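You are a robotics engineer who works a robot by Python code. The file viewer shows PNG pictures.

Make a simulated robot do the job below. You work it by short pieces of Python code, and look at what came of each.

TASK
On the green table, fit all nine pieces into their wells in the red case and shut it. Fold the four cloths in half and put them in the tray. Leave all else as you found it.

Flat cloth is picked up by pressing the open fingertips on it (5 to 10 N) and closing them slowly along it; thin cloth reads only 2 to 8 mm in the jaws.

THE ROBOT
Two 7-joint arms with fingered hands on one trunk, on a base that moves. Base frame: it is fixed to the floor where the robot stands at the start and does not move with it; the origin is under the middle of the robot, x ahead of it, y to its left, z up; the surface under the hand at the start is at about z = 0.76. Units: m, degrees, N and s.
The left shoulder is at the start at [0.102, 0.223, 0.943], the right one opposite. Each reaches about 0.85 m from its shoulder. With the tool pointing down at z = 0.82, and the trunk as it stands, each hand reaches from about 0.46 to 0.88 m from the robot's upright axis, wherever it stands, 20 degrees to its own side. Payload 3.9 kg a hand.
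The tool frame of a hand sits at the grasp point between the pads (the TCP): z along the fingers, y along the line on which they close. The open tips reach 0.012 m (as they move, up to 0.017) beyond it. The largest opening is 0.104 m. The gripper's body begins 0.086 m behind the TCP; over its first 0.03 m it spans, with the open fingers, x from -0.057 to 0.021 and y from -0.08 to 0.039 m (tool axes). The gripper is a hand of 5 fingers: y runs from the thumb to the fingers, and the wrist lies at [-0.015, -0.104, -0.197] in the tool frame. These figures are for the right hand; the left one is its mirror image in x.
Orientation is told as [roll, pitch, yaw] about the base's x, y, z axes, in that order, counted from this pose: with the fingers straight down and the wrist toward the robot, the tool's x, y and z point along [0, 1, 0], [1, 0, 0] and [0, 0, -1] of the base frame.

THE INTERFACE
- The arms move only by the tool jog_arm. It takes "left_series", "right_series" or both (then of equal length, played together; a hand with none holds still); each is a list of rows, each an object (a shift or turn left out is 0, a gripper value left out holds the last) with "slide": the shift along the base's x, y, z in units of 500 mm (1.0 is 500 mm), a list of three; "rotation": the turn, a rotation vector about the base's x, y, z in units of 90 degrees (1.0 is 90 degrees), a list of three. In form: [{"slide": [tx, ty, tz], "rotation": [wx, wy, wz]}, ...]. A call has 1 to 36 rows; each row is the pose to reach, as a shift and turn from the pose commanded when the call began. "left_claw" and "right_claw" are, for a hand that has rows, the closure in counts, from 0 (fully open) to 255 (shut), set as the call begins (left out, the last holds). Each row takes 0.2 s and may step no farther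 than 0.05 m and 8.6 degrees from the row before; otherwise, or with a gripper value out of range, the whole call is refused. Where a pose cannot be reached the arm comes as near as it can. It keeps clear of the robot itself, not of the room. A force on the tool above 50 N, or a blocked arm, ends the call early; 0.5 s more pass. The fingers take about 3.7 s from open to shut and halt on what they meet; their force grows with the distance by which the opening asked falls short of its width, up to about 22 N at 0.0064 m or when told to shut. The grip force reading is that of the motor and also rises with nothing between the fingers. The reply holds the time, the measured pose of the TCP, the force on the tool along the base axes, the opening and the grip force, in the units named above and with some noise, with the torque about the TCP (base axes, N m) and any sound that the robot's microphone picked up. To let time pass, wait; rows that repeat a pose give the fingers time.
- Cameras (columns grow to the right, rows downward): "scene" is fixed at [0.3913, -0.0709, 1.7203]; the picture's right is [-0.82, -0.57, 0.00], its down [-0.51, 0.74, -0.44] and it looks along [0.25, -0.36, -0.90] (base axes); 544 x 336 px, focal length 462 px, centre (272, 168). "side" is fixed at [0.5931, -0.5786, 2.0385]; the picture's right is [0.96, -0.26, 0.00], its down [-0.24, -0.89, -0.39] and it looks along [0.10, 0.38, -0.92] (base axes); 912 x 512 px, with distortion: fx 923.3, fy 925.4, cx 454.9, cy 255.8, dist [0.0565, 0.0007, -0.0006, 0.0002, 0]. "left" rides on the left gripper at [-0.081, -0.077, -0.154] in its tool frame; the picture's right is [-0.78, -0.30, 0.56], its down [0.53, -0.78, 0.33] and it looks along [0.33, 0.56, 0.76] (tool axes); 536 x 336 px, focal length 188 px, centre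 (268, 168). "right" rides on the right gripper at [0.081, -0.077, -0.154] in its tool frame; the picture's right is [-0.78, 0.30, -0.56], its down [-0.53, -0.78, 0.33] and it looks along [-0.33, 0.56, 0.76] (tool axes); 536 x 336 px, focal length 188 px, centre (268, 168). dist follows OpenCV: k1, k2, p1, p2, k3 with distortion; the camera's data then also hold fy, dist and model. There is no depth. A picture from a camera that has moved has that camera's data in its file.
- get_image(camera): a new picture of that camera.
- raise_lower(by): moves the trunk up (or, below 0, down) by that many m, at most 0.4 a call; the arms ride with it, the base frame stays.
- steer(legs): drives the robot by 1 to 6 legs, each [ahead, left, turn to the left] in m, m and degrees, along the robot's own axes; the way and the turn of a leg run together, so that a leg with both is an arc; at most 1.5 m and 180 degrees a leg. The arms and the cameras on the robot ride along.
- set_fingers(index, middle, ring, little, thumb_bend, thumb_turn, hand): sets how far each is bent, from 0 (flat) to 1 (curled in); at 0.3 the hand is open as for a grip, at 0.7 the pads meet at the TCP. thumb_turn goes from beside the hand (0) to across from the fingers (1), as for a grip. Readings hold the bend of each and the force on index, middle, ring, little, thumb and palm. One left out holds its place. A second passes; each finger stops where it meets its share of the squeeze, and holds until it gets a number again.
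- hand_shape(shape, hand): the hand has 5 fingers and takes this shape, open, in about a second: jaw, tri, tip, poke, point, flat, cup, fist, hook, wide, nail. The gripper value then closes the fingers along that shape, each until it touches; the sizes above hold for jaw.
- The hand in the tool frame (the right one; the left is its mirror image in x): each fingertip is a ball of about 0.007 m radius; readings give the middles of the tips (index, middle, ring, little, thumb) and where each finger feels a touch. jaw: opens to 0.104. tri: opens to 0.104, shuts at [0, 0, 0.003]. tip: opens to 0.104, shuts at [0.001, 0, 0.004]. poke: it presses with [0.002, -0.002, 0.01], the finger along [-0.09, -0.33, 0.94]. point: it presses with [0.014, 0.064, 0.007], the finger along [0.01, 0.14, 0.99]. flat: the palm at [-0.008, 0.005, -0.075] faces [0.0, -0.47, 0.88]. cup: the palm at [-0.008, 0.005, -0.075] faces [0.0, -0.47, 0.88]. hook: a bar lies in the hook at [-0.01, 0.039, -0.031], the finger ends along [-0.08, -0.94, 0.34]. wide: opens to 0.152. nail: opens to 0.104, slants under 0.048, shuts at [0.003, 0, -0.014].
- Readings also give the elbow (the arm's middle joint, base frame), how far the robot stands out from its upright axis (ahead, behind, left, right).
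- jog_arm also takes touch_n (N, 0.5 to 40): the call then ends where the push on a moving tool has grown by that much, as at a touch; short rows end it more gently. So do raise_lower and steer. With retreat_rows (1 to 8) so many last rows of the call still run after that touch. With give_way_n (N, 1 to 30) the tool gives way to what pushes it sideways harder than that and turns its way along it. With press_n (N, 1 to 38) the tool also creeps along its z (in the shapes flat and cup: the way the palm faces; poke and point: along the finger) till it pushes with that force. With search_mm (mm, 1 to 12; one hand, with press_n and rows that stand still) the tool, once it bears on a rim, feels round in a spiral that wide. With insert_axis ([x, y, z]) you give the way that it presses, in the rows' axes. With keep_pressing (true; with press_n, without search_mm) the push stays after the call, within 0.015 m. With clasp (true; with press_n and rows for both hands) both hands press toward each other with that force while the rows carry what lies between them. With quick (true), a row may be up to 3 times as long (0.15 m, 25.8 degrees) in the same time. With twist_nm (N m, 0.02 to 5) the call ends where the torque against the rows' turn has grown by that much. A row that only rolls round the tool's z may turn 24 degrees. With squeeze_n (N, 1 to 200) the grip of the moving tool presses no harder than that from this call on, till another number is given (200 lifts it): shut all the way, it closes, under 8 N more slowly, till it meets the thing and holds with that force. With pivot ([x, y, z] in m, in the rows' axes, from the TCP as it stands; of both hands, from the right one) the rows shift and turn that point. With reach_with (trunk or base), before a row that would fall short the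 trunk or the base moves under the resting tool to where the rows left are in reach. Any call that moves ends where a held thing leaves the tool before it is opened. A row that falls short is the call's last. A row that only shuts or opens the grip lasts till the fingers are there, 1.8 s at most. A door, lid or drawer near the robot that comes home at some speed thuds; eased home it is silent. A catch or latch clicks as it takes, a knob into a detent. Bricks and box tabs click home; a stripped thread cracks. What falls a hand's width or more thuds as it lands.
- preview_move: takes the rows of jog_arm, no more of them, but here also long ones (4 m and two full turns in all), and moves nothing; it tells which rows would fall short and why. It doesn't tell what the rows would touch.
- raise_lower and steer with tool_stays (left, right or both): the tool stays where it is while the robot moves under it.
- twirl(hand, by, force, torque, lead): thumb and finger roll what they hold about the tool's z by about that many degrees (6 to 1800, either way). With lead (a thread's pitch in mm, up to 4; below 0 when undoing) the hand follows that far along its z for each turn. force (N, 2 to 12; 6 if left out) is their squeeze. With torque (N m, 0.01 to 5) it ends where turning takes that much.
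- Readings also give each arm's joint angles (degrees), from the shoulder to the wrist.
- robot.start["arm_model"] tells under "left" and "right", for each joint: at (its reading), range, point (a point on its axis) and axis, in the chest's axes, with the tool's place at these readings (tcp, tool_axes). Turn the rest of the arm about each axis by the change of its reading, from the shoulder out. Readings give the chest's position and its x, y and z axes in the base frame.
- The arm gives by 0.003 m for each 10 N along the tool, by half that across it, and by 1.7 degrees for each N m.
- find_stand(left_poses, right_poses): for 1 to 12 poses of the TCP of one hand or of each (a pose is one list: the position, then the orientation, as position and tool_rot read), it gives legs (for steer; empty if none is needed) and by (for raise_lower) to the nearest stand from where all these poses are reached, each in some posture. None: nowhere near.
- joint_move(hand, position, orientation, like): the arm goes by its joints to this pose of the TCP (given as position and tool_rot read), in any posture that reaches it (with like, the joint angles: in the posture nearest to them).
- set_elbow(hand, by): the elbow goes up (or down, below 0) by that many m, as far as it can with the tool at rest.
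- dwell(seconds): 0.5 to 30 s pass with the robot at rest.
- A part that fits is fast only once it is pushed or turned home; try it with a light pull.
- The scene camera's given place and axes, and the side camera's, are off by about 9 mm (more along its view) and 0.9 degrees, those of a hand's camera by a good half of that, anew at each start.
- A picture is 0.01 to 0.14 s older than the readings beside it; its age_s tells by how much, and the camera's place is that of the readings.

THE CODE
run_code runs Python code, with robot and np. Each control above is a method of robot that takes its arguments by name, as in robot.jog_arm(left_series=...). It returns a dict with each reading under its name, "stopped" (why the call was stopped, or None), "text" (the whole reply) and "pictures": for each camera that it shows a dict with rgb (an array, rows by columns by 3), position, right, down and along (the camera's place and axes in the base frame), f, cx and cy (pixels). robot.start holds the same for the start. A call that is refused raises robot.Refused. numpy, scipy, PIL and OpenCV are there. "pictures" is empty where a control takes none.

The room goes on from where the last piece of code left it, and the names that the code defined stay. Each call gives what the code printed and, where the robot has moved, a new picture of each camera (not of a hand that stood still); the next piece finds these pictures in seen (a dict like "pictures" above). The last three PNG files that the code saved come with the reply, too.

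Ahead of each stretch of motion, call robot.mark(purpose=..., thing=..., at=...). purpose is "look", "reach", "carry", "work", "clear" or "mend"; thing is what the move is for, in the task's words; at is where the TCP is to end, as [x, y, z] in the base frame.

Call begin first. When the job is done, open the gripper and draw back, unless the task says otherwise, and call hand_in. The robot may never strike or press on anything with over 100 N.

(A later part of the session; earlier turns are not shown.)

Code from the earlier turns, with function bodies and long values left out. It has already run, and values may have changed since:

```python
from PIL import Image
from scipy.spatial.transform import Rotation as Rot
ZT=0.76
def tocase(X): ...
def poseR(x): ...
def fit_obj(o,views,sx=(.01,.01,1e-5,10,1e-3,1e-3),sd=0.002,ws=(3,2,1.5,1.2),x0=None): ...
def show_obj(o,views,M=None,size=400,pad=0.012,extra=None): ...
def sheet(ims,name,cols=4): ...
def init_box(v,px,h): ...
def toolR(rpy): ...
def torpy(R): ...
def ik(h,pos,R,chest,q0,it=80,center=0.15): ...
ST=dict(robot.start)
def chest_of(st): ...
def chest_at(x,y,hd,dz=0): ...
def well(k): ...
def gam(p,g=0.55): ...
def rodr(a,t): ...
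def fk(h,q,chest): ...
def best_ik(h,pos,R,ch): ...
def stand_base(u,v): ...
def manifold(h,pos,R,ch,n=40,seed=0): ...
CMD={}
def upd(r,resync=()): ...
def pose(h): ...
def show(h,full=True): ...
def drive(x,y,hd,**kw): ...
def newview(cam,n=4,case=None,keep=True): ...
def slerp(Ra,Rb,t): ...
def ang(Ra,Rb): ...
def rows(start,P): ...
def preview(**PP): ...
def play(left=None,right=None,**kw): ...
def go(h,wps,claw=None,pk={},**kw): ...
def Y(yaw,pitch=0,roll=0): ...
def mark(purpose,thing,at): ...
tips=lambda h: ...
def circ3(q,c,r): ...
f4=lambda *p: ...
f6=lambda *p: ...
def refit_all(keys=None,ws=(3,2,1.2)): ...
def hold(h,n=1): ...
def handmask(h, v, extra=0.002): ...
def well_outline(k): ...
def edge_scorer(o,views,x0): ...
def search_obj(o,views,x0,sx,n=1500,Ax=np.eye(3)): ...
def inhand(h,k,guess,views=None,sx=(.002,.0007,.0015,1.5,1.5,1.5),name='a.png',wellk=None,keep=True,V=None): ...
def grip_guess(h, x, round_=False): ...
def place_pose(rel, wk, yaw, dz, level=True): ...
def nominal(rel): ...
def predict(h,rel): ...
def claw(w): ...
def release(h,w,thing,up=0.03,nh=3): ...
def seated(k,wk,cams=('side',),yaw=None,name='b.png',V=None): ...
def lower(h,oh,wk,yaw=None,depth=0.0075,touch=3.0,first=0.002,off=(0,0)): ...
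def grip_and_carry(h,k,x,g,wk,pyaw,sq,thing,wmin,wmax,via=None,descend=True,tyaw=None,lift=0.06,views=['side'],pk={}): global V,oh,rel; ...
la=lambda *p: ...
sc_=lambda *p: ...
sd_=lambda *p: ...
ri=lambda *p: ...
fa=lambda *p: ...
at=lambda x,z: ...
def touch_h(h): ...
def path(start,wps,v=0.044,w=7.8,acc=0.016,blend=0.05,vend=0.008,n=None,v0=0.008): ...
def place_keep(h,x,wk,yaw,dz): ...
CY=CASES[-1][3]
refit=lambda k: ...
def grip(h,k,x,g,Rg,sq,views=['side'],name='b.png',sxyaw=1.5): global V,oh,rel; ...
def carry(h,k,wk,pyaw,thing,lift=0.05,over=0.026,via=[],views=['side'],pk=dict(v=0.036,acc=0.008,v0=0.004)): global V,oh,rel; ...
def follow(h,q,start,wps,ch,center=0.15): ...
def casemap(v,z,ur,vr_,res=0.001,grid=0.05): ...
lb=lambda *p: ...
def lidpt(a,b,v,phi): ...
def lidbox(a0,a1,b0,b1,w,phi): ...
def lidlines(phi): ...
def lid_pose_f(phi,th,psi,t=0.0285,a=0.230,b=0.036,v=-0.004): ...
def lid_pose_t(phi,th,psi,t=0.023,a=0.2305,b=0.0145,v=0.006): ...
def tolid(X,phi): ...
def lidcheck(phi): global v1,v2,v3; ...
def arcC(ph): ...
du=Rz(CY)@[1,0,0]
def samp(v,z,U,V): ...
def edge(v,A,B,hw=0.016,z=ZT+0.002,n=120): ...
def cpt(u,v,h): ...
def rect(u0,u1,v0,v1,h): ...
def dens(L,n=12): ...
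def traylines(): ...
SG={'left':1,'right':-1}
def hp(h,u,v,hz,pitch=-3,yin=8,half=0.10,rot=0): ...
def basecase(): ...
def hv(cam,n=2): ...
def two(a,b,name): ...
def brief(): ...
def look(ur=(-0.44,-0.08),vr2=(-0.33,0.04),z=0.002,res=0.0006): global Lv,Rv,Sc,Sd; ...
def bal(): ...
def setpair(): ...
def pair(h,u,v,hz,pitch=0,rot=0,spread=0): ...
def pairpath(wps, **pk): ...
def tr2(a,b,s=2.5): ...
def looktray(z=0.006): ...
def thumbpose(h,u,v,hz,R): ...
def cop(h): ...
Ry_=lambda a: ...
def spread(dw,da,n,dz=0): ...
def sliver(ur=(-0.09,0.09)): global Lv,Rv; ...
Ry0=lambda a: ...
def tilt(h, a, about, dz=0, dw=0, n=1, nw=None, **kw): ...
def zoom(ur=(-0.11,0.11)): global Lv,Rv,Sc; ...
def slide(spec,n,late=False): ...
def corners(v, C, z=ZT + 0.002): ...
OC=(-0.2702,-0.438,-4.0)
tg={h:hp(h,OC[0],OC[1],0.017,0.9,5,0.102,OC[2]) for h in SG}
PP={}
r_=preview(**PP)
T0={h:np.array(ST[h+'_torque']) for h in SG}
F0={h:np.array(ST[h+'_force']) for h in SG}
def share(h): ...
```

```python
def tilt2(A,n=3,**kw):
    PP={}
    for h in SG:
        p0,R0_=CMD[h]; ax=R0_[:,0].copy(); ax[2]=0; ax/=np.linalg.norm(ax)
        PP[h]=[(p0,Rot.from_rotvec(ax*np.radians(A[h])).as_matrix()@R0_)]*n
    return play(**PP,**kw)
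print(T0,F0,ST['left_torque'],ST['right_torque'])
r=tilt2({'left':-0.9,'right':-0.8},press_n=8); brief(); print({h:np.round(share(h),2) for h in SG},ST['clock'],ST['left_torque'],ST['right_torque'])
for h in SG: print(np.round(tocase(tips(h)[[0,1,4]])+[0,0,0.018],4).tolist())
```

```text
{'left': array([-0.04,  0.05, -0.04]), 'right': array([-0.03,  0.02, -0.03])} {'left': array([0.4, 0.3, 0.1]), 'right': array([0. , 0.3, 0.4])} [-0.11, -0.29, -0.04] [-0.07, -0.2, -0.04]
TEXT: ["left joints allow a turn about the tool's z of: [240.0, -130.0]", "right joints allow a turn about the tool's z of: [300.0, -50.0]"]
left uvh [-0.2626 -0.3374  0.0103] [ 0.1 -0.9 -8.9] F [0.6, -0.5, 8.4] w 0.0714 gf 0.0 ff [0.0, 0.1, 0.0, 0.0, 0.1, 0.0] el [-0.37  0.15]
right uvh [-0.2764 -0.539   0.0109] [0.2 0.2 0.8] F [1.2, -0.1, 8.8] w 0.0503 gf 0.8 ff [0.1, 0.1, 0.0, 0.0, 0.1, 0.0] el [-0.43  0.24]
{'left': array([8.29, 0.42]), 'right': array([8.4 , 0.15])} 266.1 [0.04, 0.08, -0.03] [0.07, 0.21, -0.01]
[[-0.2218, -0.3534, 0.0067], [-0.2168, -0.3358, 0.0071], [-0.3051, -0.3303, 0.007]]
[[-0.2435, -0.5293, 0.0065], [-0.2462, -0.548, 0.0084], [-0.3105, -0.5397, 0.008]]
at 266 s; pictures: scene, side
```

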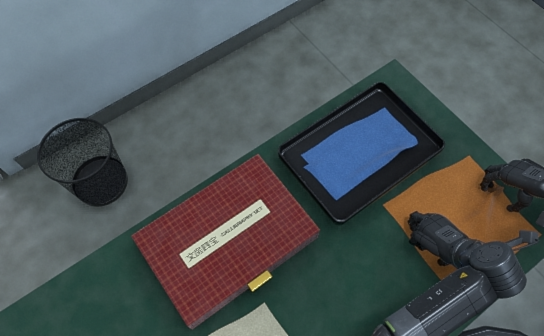

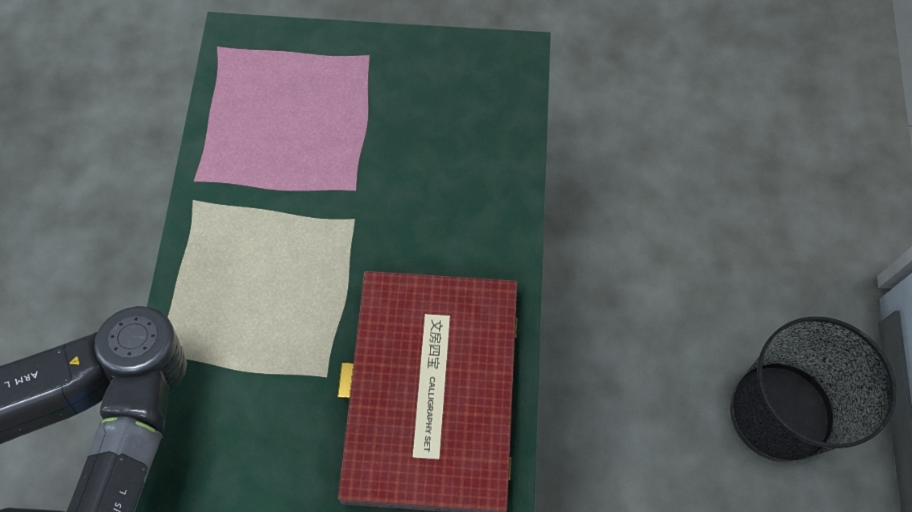

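```python
brief()
look((-0.44,-0.1),(-0.62,-0.26))
```

```text
left uvh [-0.2626 -0.3374  0.0103] [ 0.1 -0.9 -8.9] F [0.6, -0.5, 8.4] w 0.0714 gf 0.0 ff [0.0, 0.1, 0.0, 0.0, 0.1, 0.0] el [-0.37  0.15]
right uvh [-0.2764 -0.539   0.0109] [0.2 0.2 0.8] F [1.2, -0.1, 8.8] w 0.0503 gf 0.8 ff [0.1, 0.1, 0.0, 0.0, 0.1, 0.0] el [-0.43  0.24]
at 266 s; pictures: a.png, b.png
```

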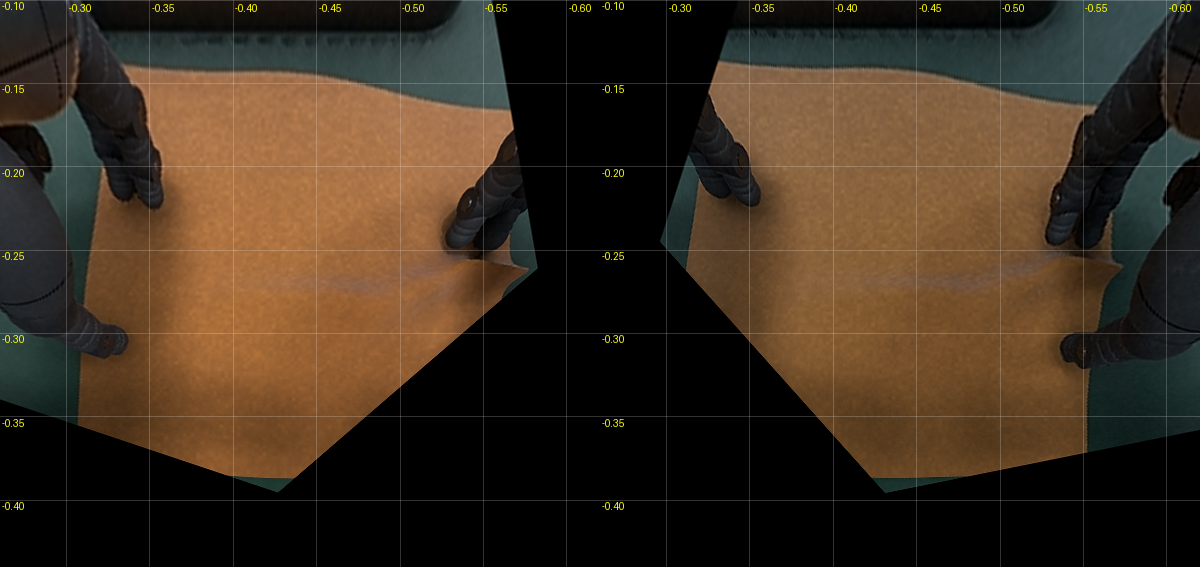

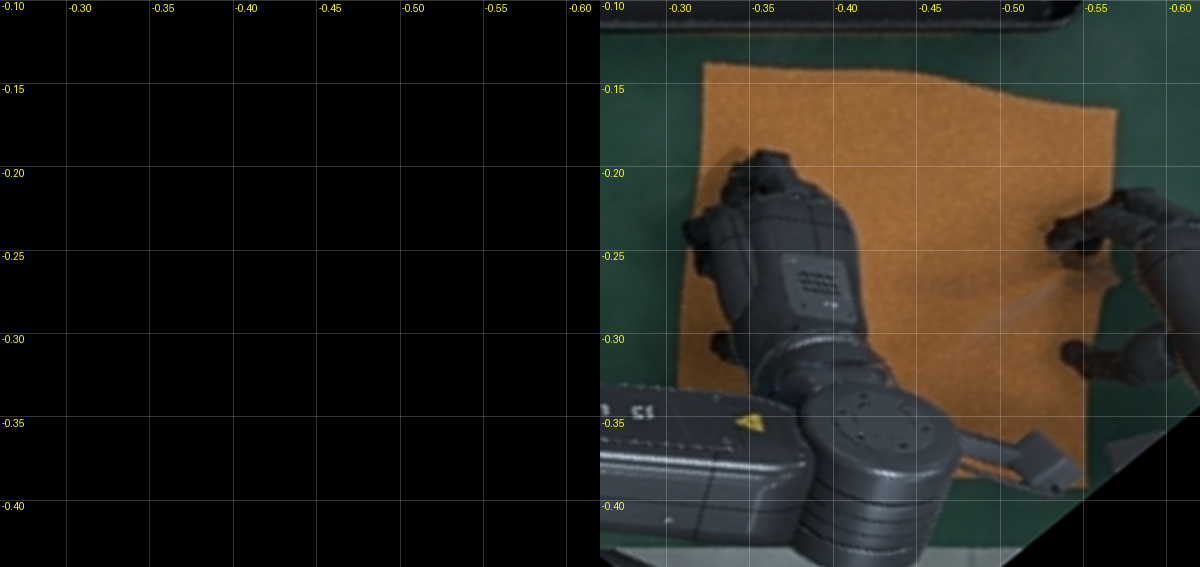

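```python
mark('work','orange cloth',pose('right')[0])
r=tilt2({'left':0.1,'right':0.4},press_n=8)
print(r['stopped'],[np.round(share(h),2) for h in SG]); brief()
sh={h:share(h)[1] for h in SG}
if all(0.3<s<0.7 for s in sh.values()):
    r=play(left=hold('left',3),right=hold('right',3),left_claw=255,right_claw=255,press_n=8)
    print(r['stopped']); brief()
look((-0.44,-0.1),(-0.62,-0.26))
```

```text
TEXT: ["left joints allow a turn about the tool's z of: [240.0, -130.0]", "right joints allow a turn about the tool's z of: [300.0, -50.0]"]
None [array([6.73, 0.05]), array([7.61, 0.08])]
left uvh [-0.2643 -0.3367  0.0104] [ 0.1 -0.6 -9. ] F [-2.4, 1.4, 6.8] w 0.0448 gf 2.8 ff [0.1, 0.1, 0.1, 0.0, 2.0, 0.1] el [-0.37  0.15]
right uvh [-0.2766 -0.5388  0.011 ] [0.1 0.2 0.8] F [1.2, -0.4, 8.0] w 0.0496 gf 0.5 ff [0.0, 0.0, 0.0, 0.1, 0.0, 0.0] el [-0.43  0.24]
at 267 s; pictures: scene, left, side, a.png, b.png
```

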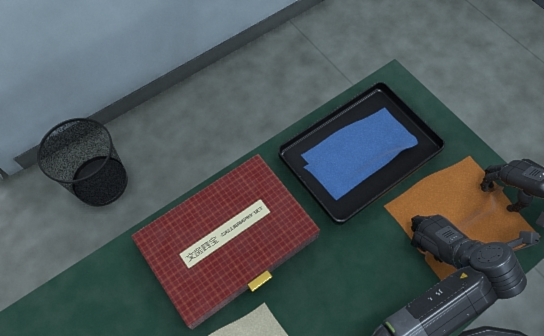

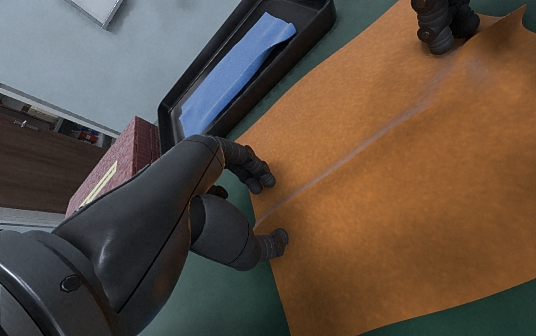

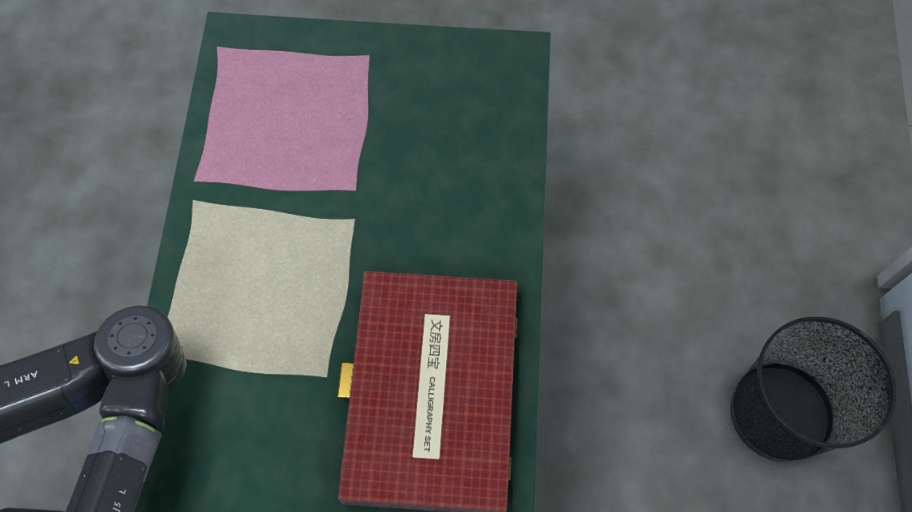

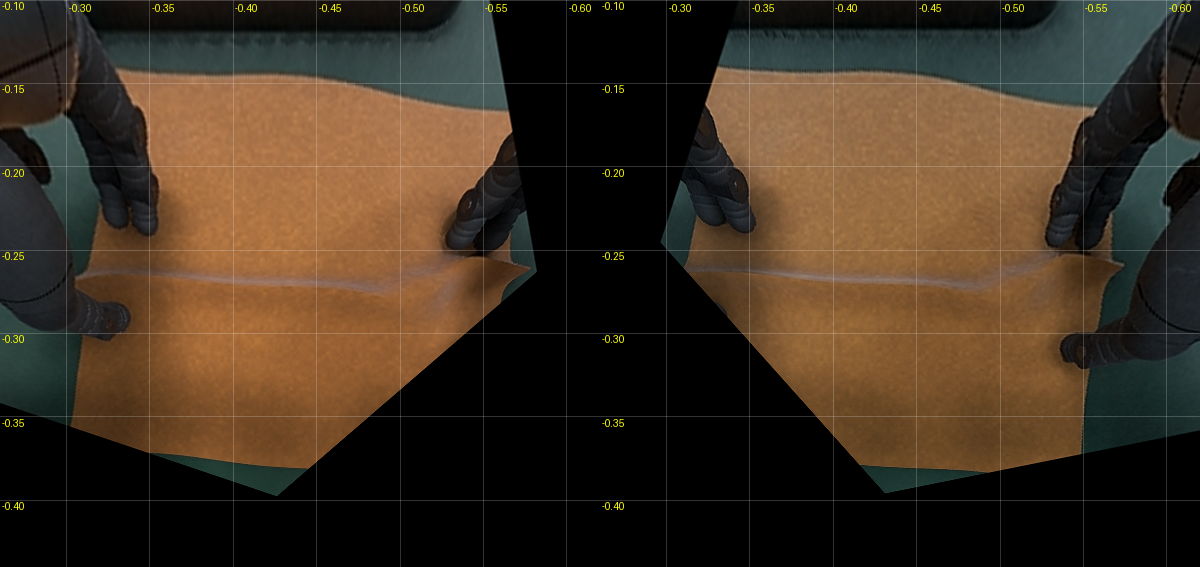

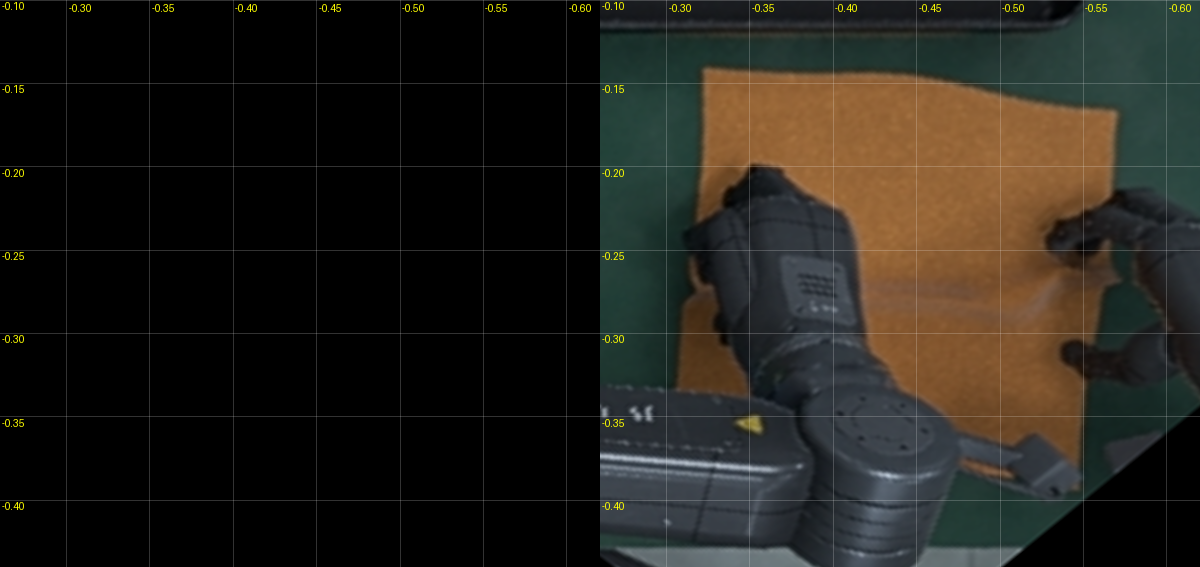

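```python
for h in SG:
    print(h,np.array(ST[h+'_fingertips']).round(4).tolist())
    T=tips(h); print(np.round(np.array([tocase(t) for t in T])+[0,0,0.018],4))
    print(ST[h+'_force'],ST[h+'_torque'],F0[h],T0[h],share(h), np.round(torpy(CMD[h][1])-[0,0,CY],2))
print([k for k in ST if k.startswith('left')])
print(ST['text'])
```

```text
left [[-0.0089, 0.0276, 0.0035], [0.0095, 0.0293, 0.0038], [0.0257, -0.0068, -0.0611], [0.0363, -0.0066, -0.0674], [-0.0003, -0.0281, 0.0027]]
[[-0.2384 -0.3498  0.0072]
 [-0.2339 -0.3319  0.0069]
 [-0.2677 -0.3103  0.0715]
 [-0.2659 -0.2998  0.0778]
 [-0.2921 -0.3326  0.0074]]
[-2.4, 1.4, 6.8] [0.09, 0.23, -0.02] [0.4 0.3 0.1] [-0.04  0.05 -0.04] (np.float64(6.731526296413688), np.float64(0.05308713983754397)) [ 0.1  -0.6  -8.99]
right [[0.0087, 0.0325, 0.0037], [-0.0094, 0.0301, 0.0024], [-0.0244, -0.0056, -0.0553], [-0.0361, -0.0072, -0.0628], [-0.0003, -0.0325, 0.003]]
[[-0.2442 -0.5297  0.0072]
 [-0.2464 -0.5478  0.0085]
 [-0.2816 -0.5634  0.0663]
 [-0.2831 -0.5751  0.0738]
 [-0.3091 -0.5396  0.0081]]
[1.2, -0.4, 8.0] [0.08, 0.21, -0.01] [0.  0.3 0.4] [-0.03  0.02 -0.03] (np.float64(7.605183790656058), np.float64(0.07911984908597003)) [0.1  0.2  0.81]
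['left_position', 'left_tool_rot', 'left_force', 'left_torque', 'left_grip_width', 'left_grip_force', 'left_shape', 'left_bend', 'left_finger forces', 'left_fingertips', 'left_joint angles', 'left_elbow', "left joints allow a turn about the tool's z of", 'left_mean force', 'left_touch']
clock: 267.2
left_position: [0.2899, -0.4929, 0.7721]
left_tool_rot: [0.1, -0.6, -28.3]
left_force: [-2.4, 1.4, 6.8]
left_mean force: [-2.05, 1.34, 8.1]
left_torque: [0.09, 0.23, -0.02]
left_grip_width: 0.0448
left_grip_force: 2.8
left_shape: tri
left_bend: [0.54, 0.53, 0.99, 1.0, 0.54, 1.0]
left_finger forces: [0.1, 0.1, 0.1, 0.0, 2.0, 0.1]
left_fingertips: [[-0.0089, 0.0276, 0.0035], [0.0095, 0.0293, 0.0038], [0.0257, -0.0068, -0.0611], [0.0363, -0.0066, -0.0674], [-0.0003, -0.0281, 0.0027]]
left_touch: [-, -, -, -, [-0.0039, -0.0313, 0.0123]]
left_joint angles: [100.3, 32.6, -76.3, 127.6, 52.1, -96.2, 79.0]
left_elbow: [0.302, -0.149, 0.907]
right_position: [0.2115, -0.6796, 0.7727]
right_tool_rot: [0.1, 0.2, -18.5]
right_force: [1.2, -0.4, 8.0]
right_mean force: [1.15, -0.36, 8.12]
right_torque: [0.08, 0.21, -0.01]
right_grip_width: 0.0496
right_grip_force: 0.5
right_shape: tri
right_bend: [0.51, 0.53, 0.96, 0.97, 0.52, 1.0]
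right_finger forces: [0.0, 0.0, 0.0, 0.1, 0.0, 0.0]
right_fingertips: [[0.0087, 0.0325, 0.0037], [-0.0094, 0.0301, 0.0024], [-0.0244, -0.0056, -0.0553], [-0.0361, -0.0072, -0.0628], [-0.0003, -0.0325, 0.003]]
right_joint angles: [124.0, 49.9, -100.9, 135.4, -119.6, 80.9, -91.4]
right_elbow: [-0.038, -0.925, 1.0]
left joints allow a turn about the tool's z of: [240.0, -130.0]
right joints allow a turn about the tool's z of: [300.0, -50.0]
trunk travel left (down, up): [-0.086, 0.306]
robot x, y, heading: [-0.1861, -0.3842, -19.3]
stands out: [0.55, 0.45, 0.45, 0.53]
chest position: [-0.128, -0.4053, 0.9582]
chest axes: [[0.8937, -0.3122, -0.3221], [0.3298, 0.944, 0.0001], [0.3041, -0.1063, 0.9467]]
at 267 s; pictures: none, as the robot has not moved
```

```python
r=tilt2({'left':0.7,'right':0.7},press_n=8)
print(r['stopped'],[np.round(share(h),2) for h in SG]); brief()
look((-0.44,-0.1),(-0.62,-0.26))
```

```text
TEXT: ["left joints allow a turn about the tool's z of: [240.0, -130.0]", "right joints allow a turn about the tool's z of: [300.0, -50.0]"]
None [array([9.4 , 0.17]), array([5.58, 1.07])]
left uvh [-0.2634 -0.3375  0.0106] [-0.1 -0.1 -9.1] F [-0.8, 0.9, 9.5] w 0.0418 gf 0.5 ff [0.0, 0.1, 0.0, 0.0, 2.3, 0.0] el [-0.37  0.15]
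right uvh [-0.278  -0.5389  0.0107] [0.1 0.5 0.9] F [-2.5, 1.4, 6.0] w 0.0707 gf 0.0 ff [0.1, 0.1, 0.0, 0.0, 0.0, 0.1] el [-0.43  0.24]
at 269 s; pictures: scene, right, left, side, a.png, b.png
```

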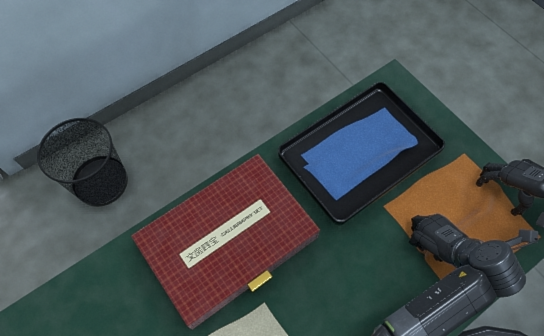

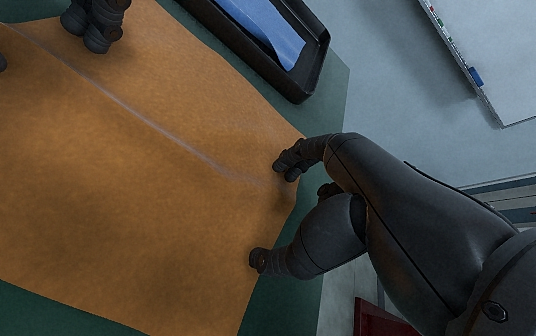

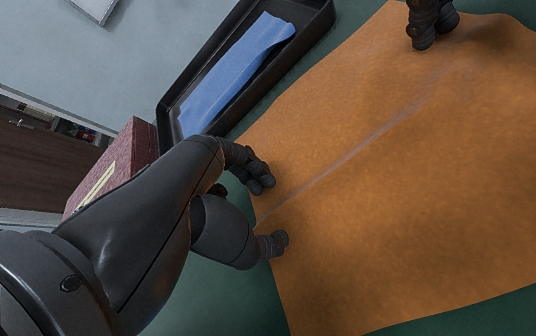

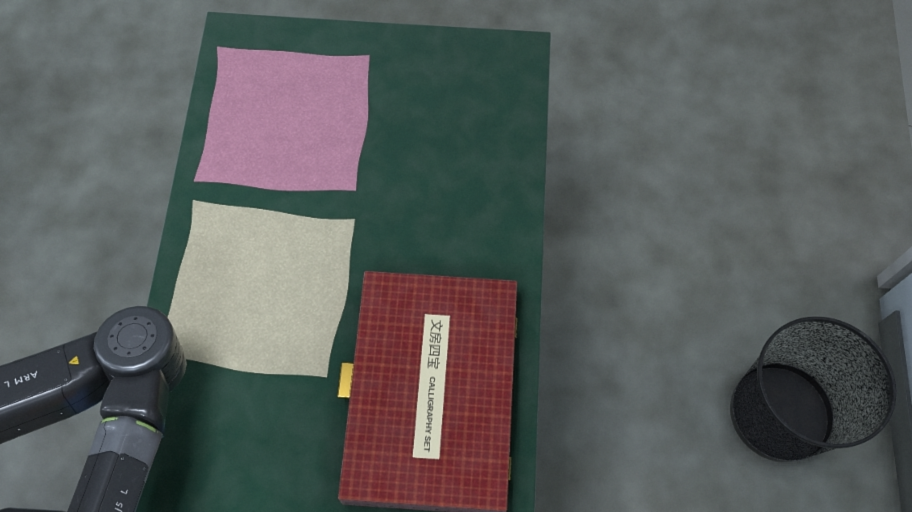

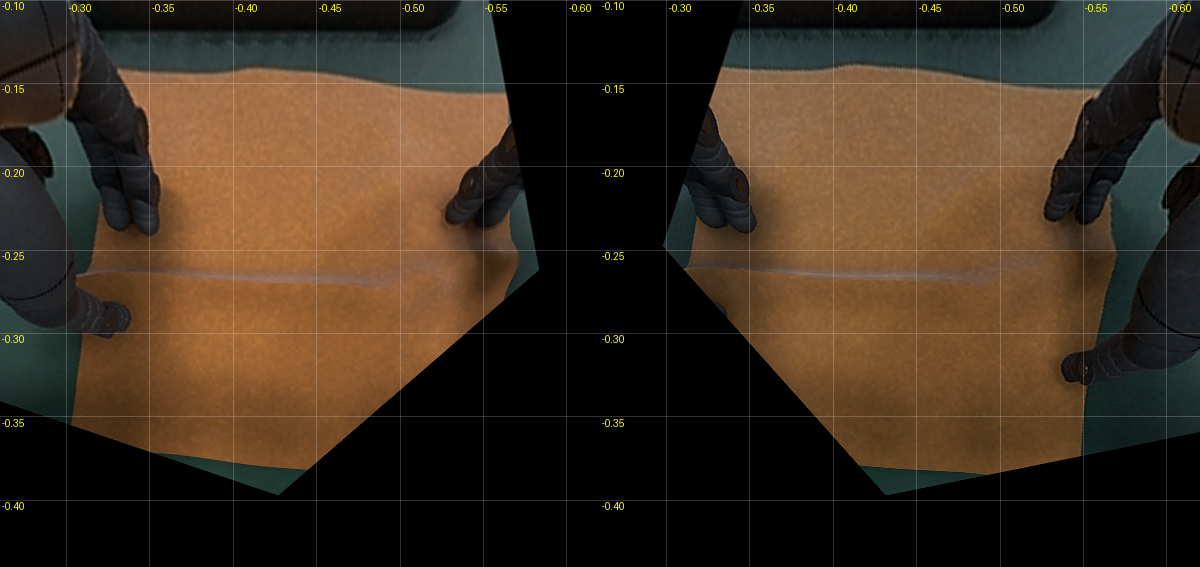

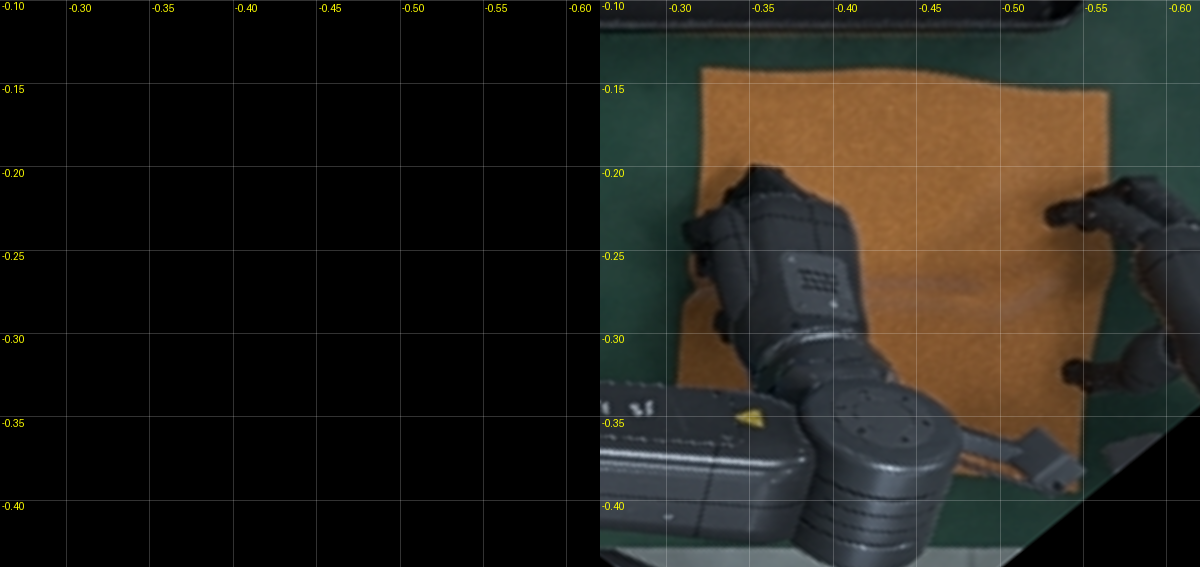

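```python
r=tilt2({'left':0.7,'right':-0.15},left_claw=255,right_claw=255,press_n=8)
print(r['stopped'],[np.round(share(h),2) for h in SG]); brief()
for h in SG: print(np.round(np.array([tocase(t) for t in tips(h)])[[0,1,4]]+[0,0,0.018],4))
look((-0.44,-0.1),(-0.62,-0.26))
```

```text
TEXT: ["left joints allow a turn about the tool's z of: [240.0, -100.0]", "right joints allow a turn about the tool's z of: [300.0, -50.0]"]
None [array([6.5 , 1.92]), array([7.7 , 1.01])]
left uvh [-0.2615 -0.337   0.0085] [ 0.   0.  -8.9] F [2.7, -0.6, 6.6] w 0.0144 gf 22.0 ff [0.1, 0.0, 0.0, 0.1, 0.0, 0.0] el [-0.37  0.14]
right uvh [-0.277  -0.5394  0.011 ] [0.  0.1 0.8] F [0.2, -0.1, 8.1] w 0.0733 gf 0.0 ff [0.1, 0.1, 0.1, 0.1, 0.0, 0.1] el [-0.43  0.24]
[[-0.2516 -0.346   0.0062]
 [-0.253  -0.3294  0.0085]
 [-0.2586 -0.3399  0.012 ]]
[[-0.2337 -0.5294  0.0071]
 [-0.2324 -0.5471  0.0073]
 [-0.321  -0.5405  0.0076]]
at 272 s; pictures: scene, left, side, a.png, b.png
```

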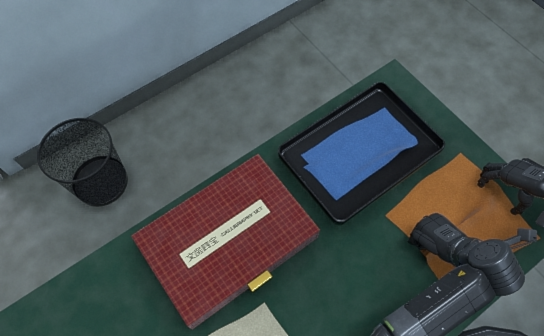

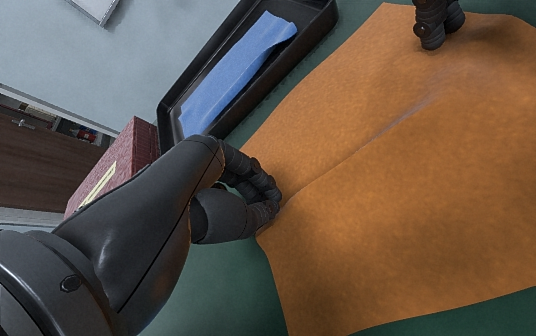

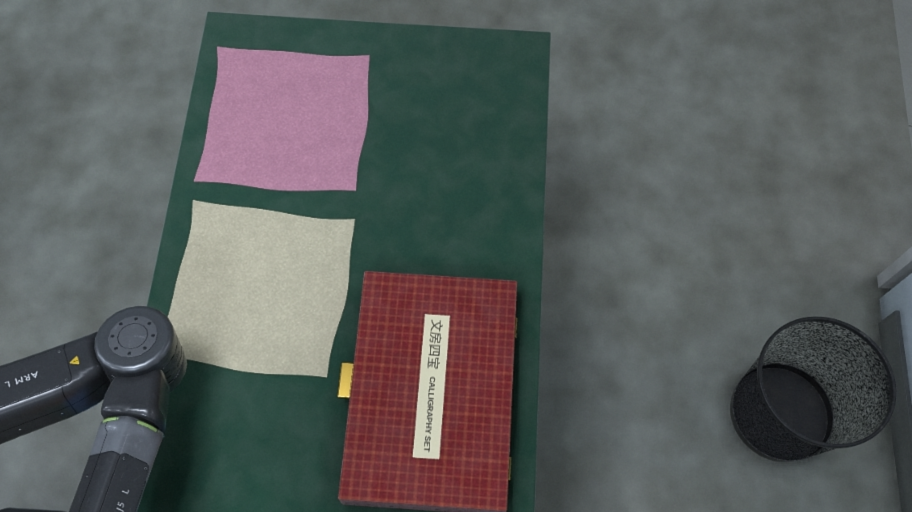

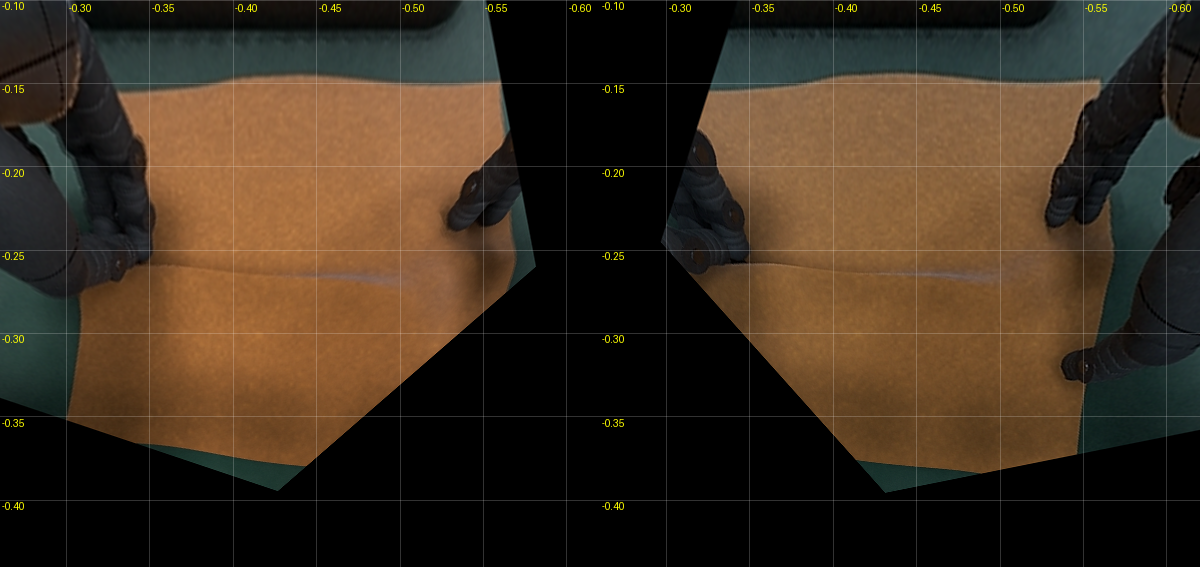

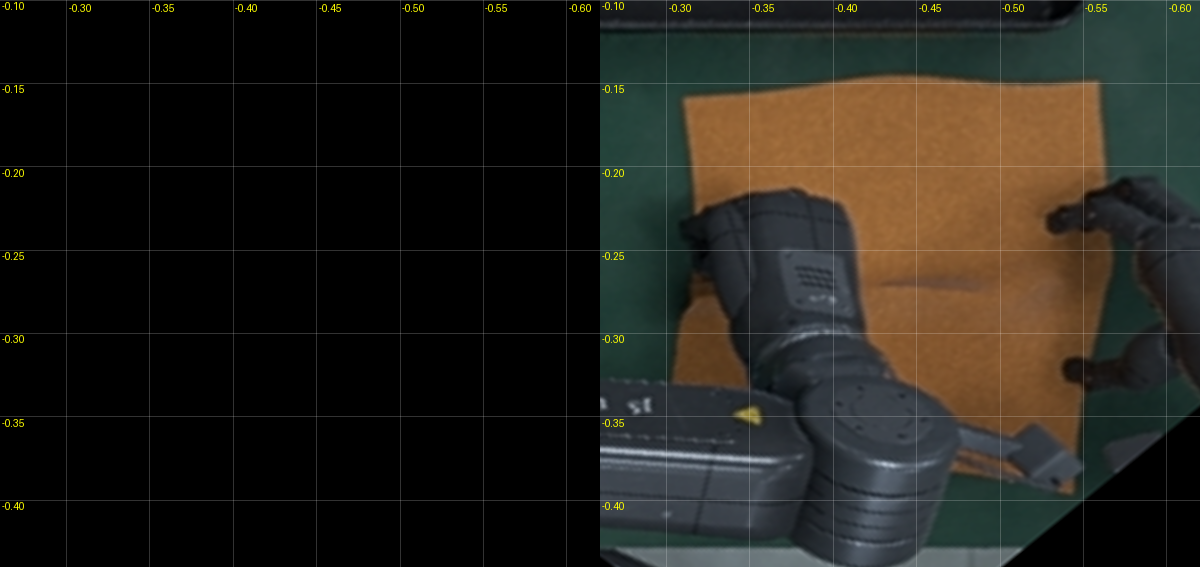

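```python
print(ST['text'])
Lv,Rv=hv('left',3),hv('right',3)
two(Image.fromarray(gam(Lv['p'],0.6)['rgb']).crop((200,130,340,270)).resize((700,700),Image.BICUBIC),Image.fromarray(gam(Rv['p'],0.6)['rgb']).crop((30,0,170,140)).resize((700,700),Image.BICUBIC),'c.png')
two(Image.fromarray(gam(Lv['p'],0.8)['rgb']),Image.fromarray(gam(Rv['p'],0.8)['rgb']),'a.png')
```

```text
clock: 269.8
left_position: [0.2925, -0.4941, 0.7702]
left_tool_rot: [0.0, 0.0, -28.2]
left_force: [2.7, -0.6, 6.6]
left_mean force: [1.87, -1.09, 4.18]
left_torque: [-0.15, -0.05, -0.01]
left_grip_width: 0.0144
left_grip_force: 22.0
left_shape: tri
left_bend: [0.7, 0.71, 1.0, 1.0, 0.67, 1.0]
left_finger forces: [0.1, 0.0, 0.0, 0.1, 0.0, 0.0]
left_fingertips: [[-0.0074, 0.0112, 0.0023], [0.0088, 0.0072, 0.0], [0.0238, -0.0072, -0.0626], [0.0364, -0.007, -0.0678], [-0.0024, 0.0033, -0.0035]]
left_joint angles: [100.1, 32.6, -76.2, 126.8, 52.5, -95.8, 78.5]
left_elbow: [0.302, -0.15, 0.906]
right_position: [0.2109, -0.68, 0.7727]
right_tool_rot: [0.0, 0.1, -18.5]
right_force: [0.2, -0.1, 8.1]
right_mean force: [-0.79, 0.22, 8.57]
right_torque: [-0.2, -0.29, -0.02]
right_grip_width: 0.0733
right_grip_force: 0.0
right_shape: tri
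right_bend: [0.43, 0.41, 0.95, 0.96, 0.42, 0.99]
right_finger forces: [0.1, 0.1, 0.1, 0.1, 0.0, 0.1]
right_fingertips: [[0.0094, 0.0435, 0.0038], [-0.0083, 0.0445, 0.0036], [-0.0233, -0.0065, -0.0553], [-0.0362, -0.008, -0.0623], [-0.0005, -0.044, 0.0035]]
right_joint angles: [124.0, 49.9, -100.8, 135.6, -119.7, 81.1, -91.4]
right_elbow: [-0.038, -0.925, 1.0]
left joints allow a turn about the tool's z of: [240.0, -100.0]
right joints allow a turn about the tool's z of: [300.0, -50.0]
trunk travel left (down, up): [-0.086, 0.306]
robot x, y, heading: [-0.186, -0.3842, -19.3]
stands out: [0.55, 0.45, 0.45, 0.53]
chest position: [-0.1277, -0.4055, 0.9583]
chest axes: [[0.8937, -0.3123, -0.3222], [0.33, 0.944, 0.0002], [0.3041, -0.1065, 0.9467]]
at 275 s; pictures: c.png, a.png
```

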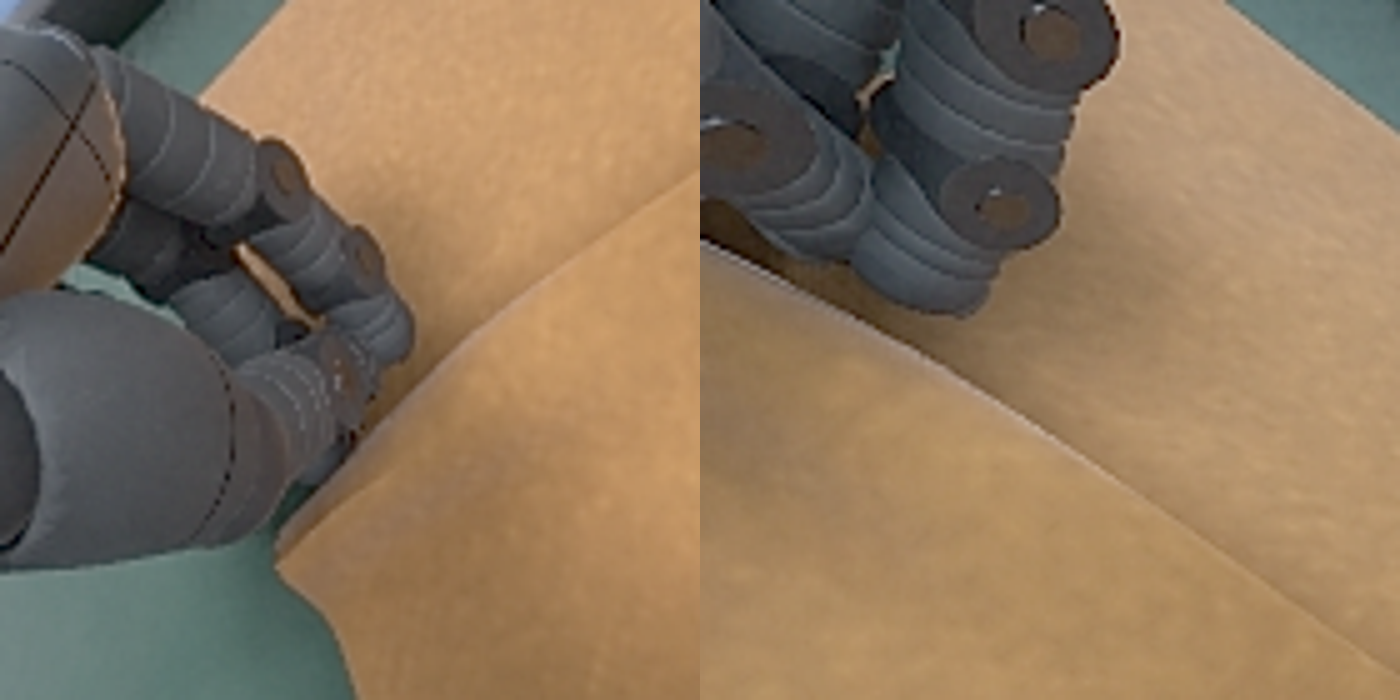

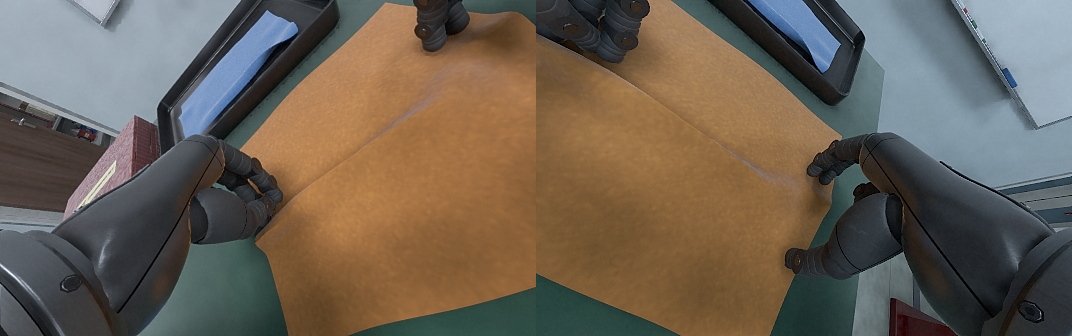

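```python
r=upd(robot.dwell(seconds=0.5)); brief(); print([np.round(share(h),2) for h in SG])
Lv,Rv,Sc=hv('left',3),hv('right',3),hv('scene',4)
two(casemap(Lv,ZT+0.002,(-0.40,-0.13),(-0.46,-0.28),0.0004,0.02),casemap(Sc,ZT+0.002,(-0.40,-0.13),(-0.46,-0.28),0.0004,0.02),'a.png')
two(casemap(Rv,ZT+0.002,(-0.40,-0.13),(-0.6,-0.3),0.0004,0.02),Image.fromarray(gam(Lv['p'],0.7)['rgb']).crop((200,130,400,336)).resize((660,680),Image.BICUBIC),'b.png')
```

```text
left uvh [-0.2605 -0.3361  0.0104] [-0.1 -0.3 -8.7] F [4.2, 0.7, 9.7] w 0.0 gf 22.0 ff [0.0, 0.0, 0.1, 0.0, 0.0, 0.1] el [-0.37  0.15]
right uvh [-0.2769 -0.5391  0.011 ] [0.  0.2 0.8] F [0.5, 0.0, 8.3] w 0.0718 gf 0.0 ff [0.0, 0.0, 0.1, 0.0, 0.0, 0.0] el [-0.43  0.24]
[array([  9.59, -12.73]), array([7.9 , 1.01])]
at 280 s; pictures: scene, side, a.png, b.png
```

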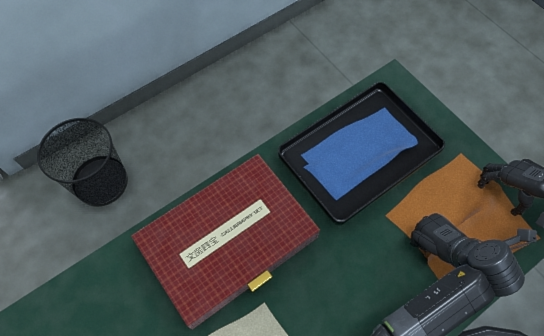

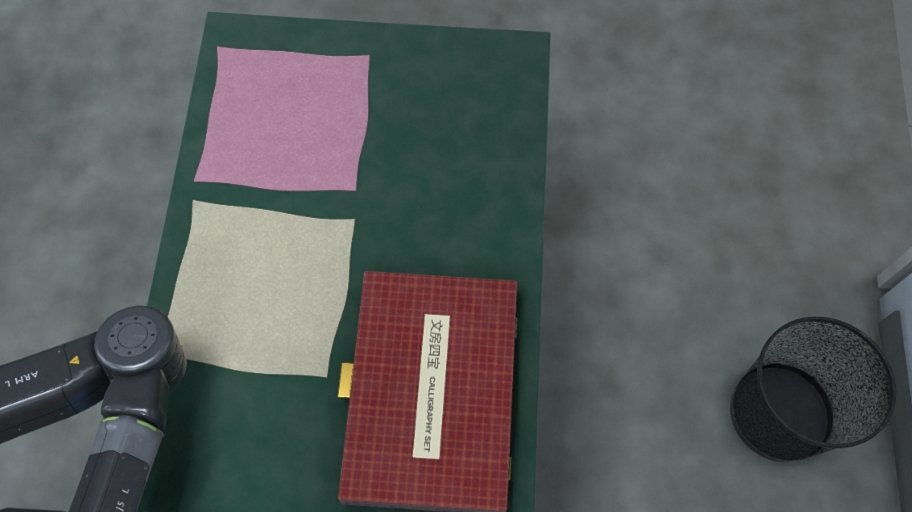

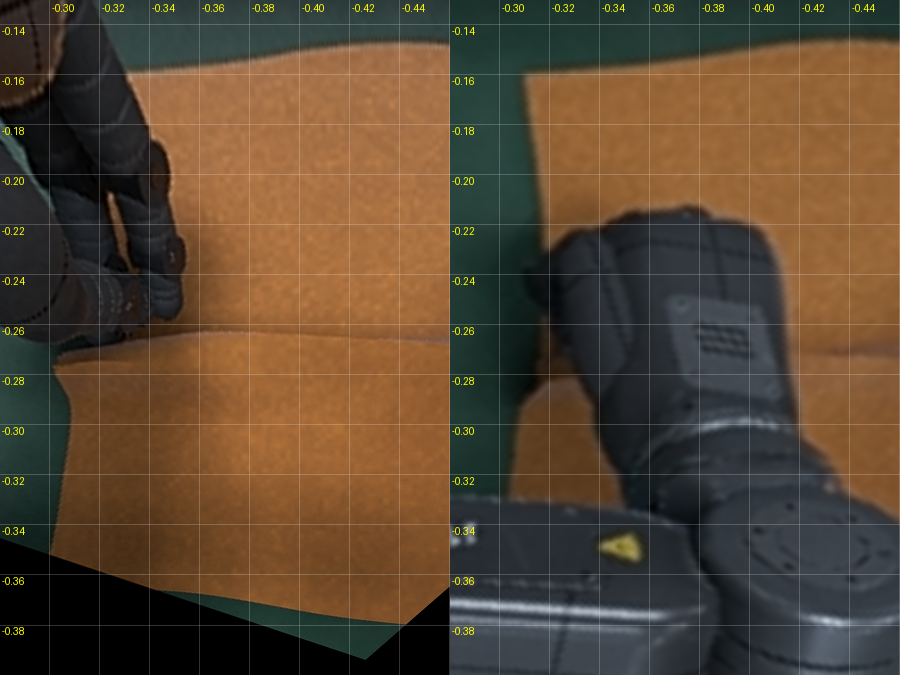

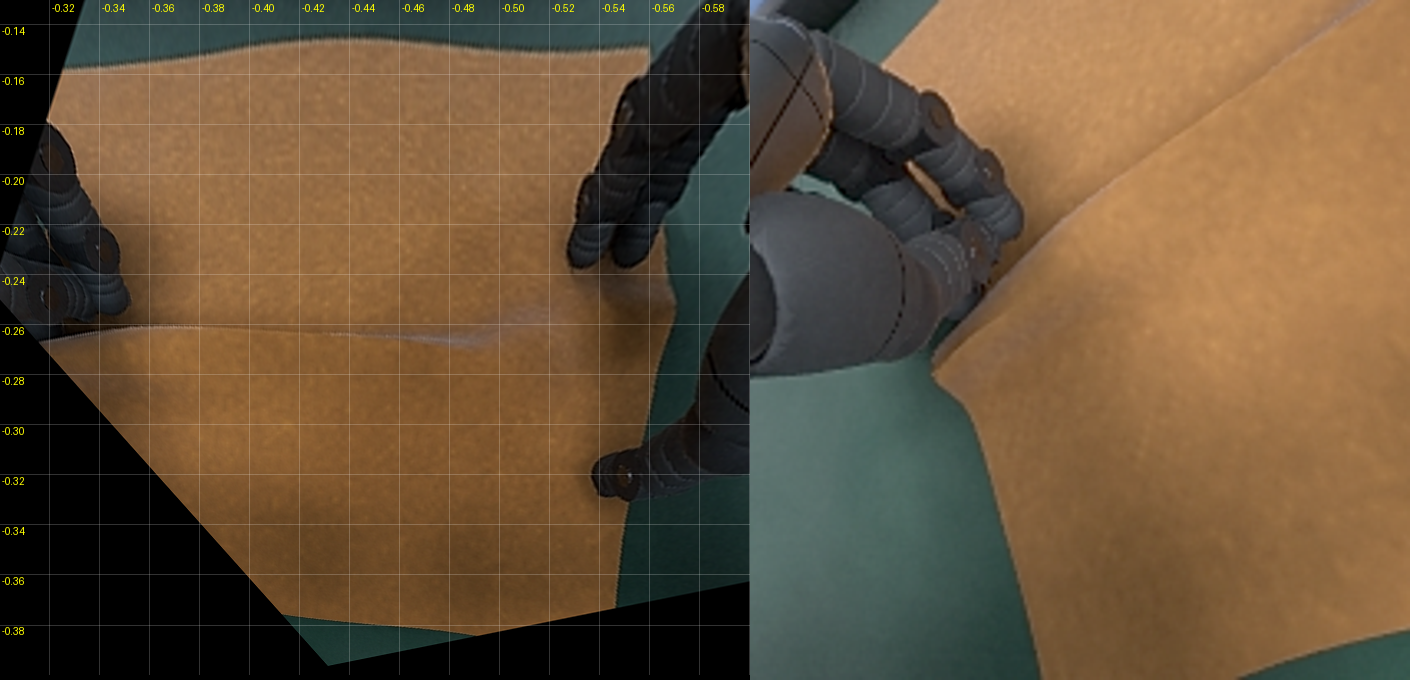

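```python
h='left'
CMD[h]=pose(h); p0,R0_=CMD[h]
Rl=Y(CY-8.9,pitch=-0.3)
tg=cpt(-0.2605,-0.338,0.017)
mark('mend','orange cloth',cpt(-0.2605,-0.338,0.010))
P=path(CMD[h],[(cpt(-0.2600,-0.337,0.046),Rl,0.004),(tg,Rl)],v=0.007,acc=0.004,v0=0.006,vend=0.003,n=15)
# keep high while the fingers open
hs=[0.016,0.025,0.034,0.040,0.043,0.044,0.044,0.043,0.041,0.038,0.034,0.029,0.024,0.020,0.017,0.017]
P=[(cpt(-0.2605,-0.3361+(-0.338+0.3361)*min(1,i/8),z),slerp(R0_,Rl,min(1,(i+1)/5))) for i,z in enumerate(hs)]
r=play(left=P,left_claw=claw(0.067))
print(r['stopped']); brief()
for h in SG: print(np.round(np.array([tocase(t) for t in tips(h)])[[0,1,4]]+[0,0,0.018],4))
Lv,Rv,Sc=hv('left',2),hv('right',2),hv('scene',3)
two(casemap(Lv,ZT+0.002,(-0.40,-0.13),(-0.46,-0.28),0.0004,0.02),casemap(Sc,ZT+0.002,(-0.40,-0.13),(-0.46,-0.28),0.0004,0.02),'a.png')
```

```text
TEXT: ["left joints allow a turn about the tool's z of: [230.0, -100.0]"]
None
left uvh [-0.2628 -0.3389  0.0117] [ 0.1  0.4 -9.1] F [0.0, 0.3, -0.4] w 0.0655 gf 0.1 ff [0.0, 0.0, 0.0, 0.1, 0.0, 0.0] el [-0.36  0.14]
right uvh [-0.2767 -0.5391  0.0109] [0.  0.2 0.8] F [-0.8, -0.3, 8.3] w 0.0718 gf 0.1 ff [0.1, 0.0, 0.0, 0.1, 0.1, 0.0] el [-0.43  0.24]
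[[-0.2244 -0.3543  0.0067]
 [-0.2208 -0.3371  0.0074]
 [-0.3045 -0.333   0.0085]]
[[-0.2334 -0.5291  0.0069]
 [-0.2341 -0.5477  0.0071]
 [-0.3207 -0.5402  0.0075]]
at 285 s; pictures: scene, left, side, a.png
```

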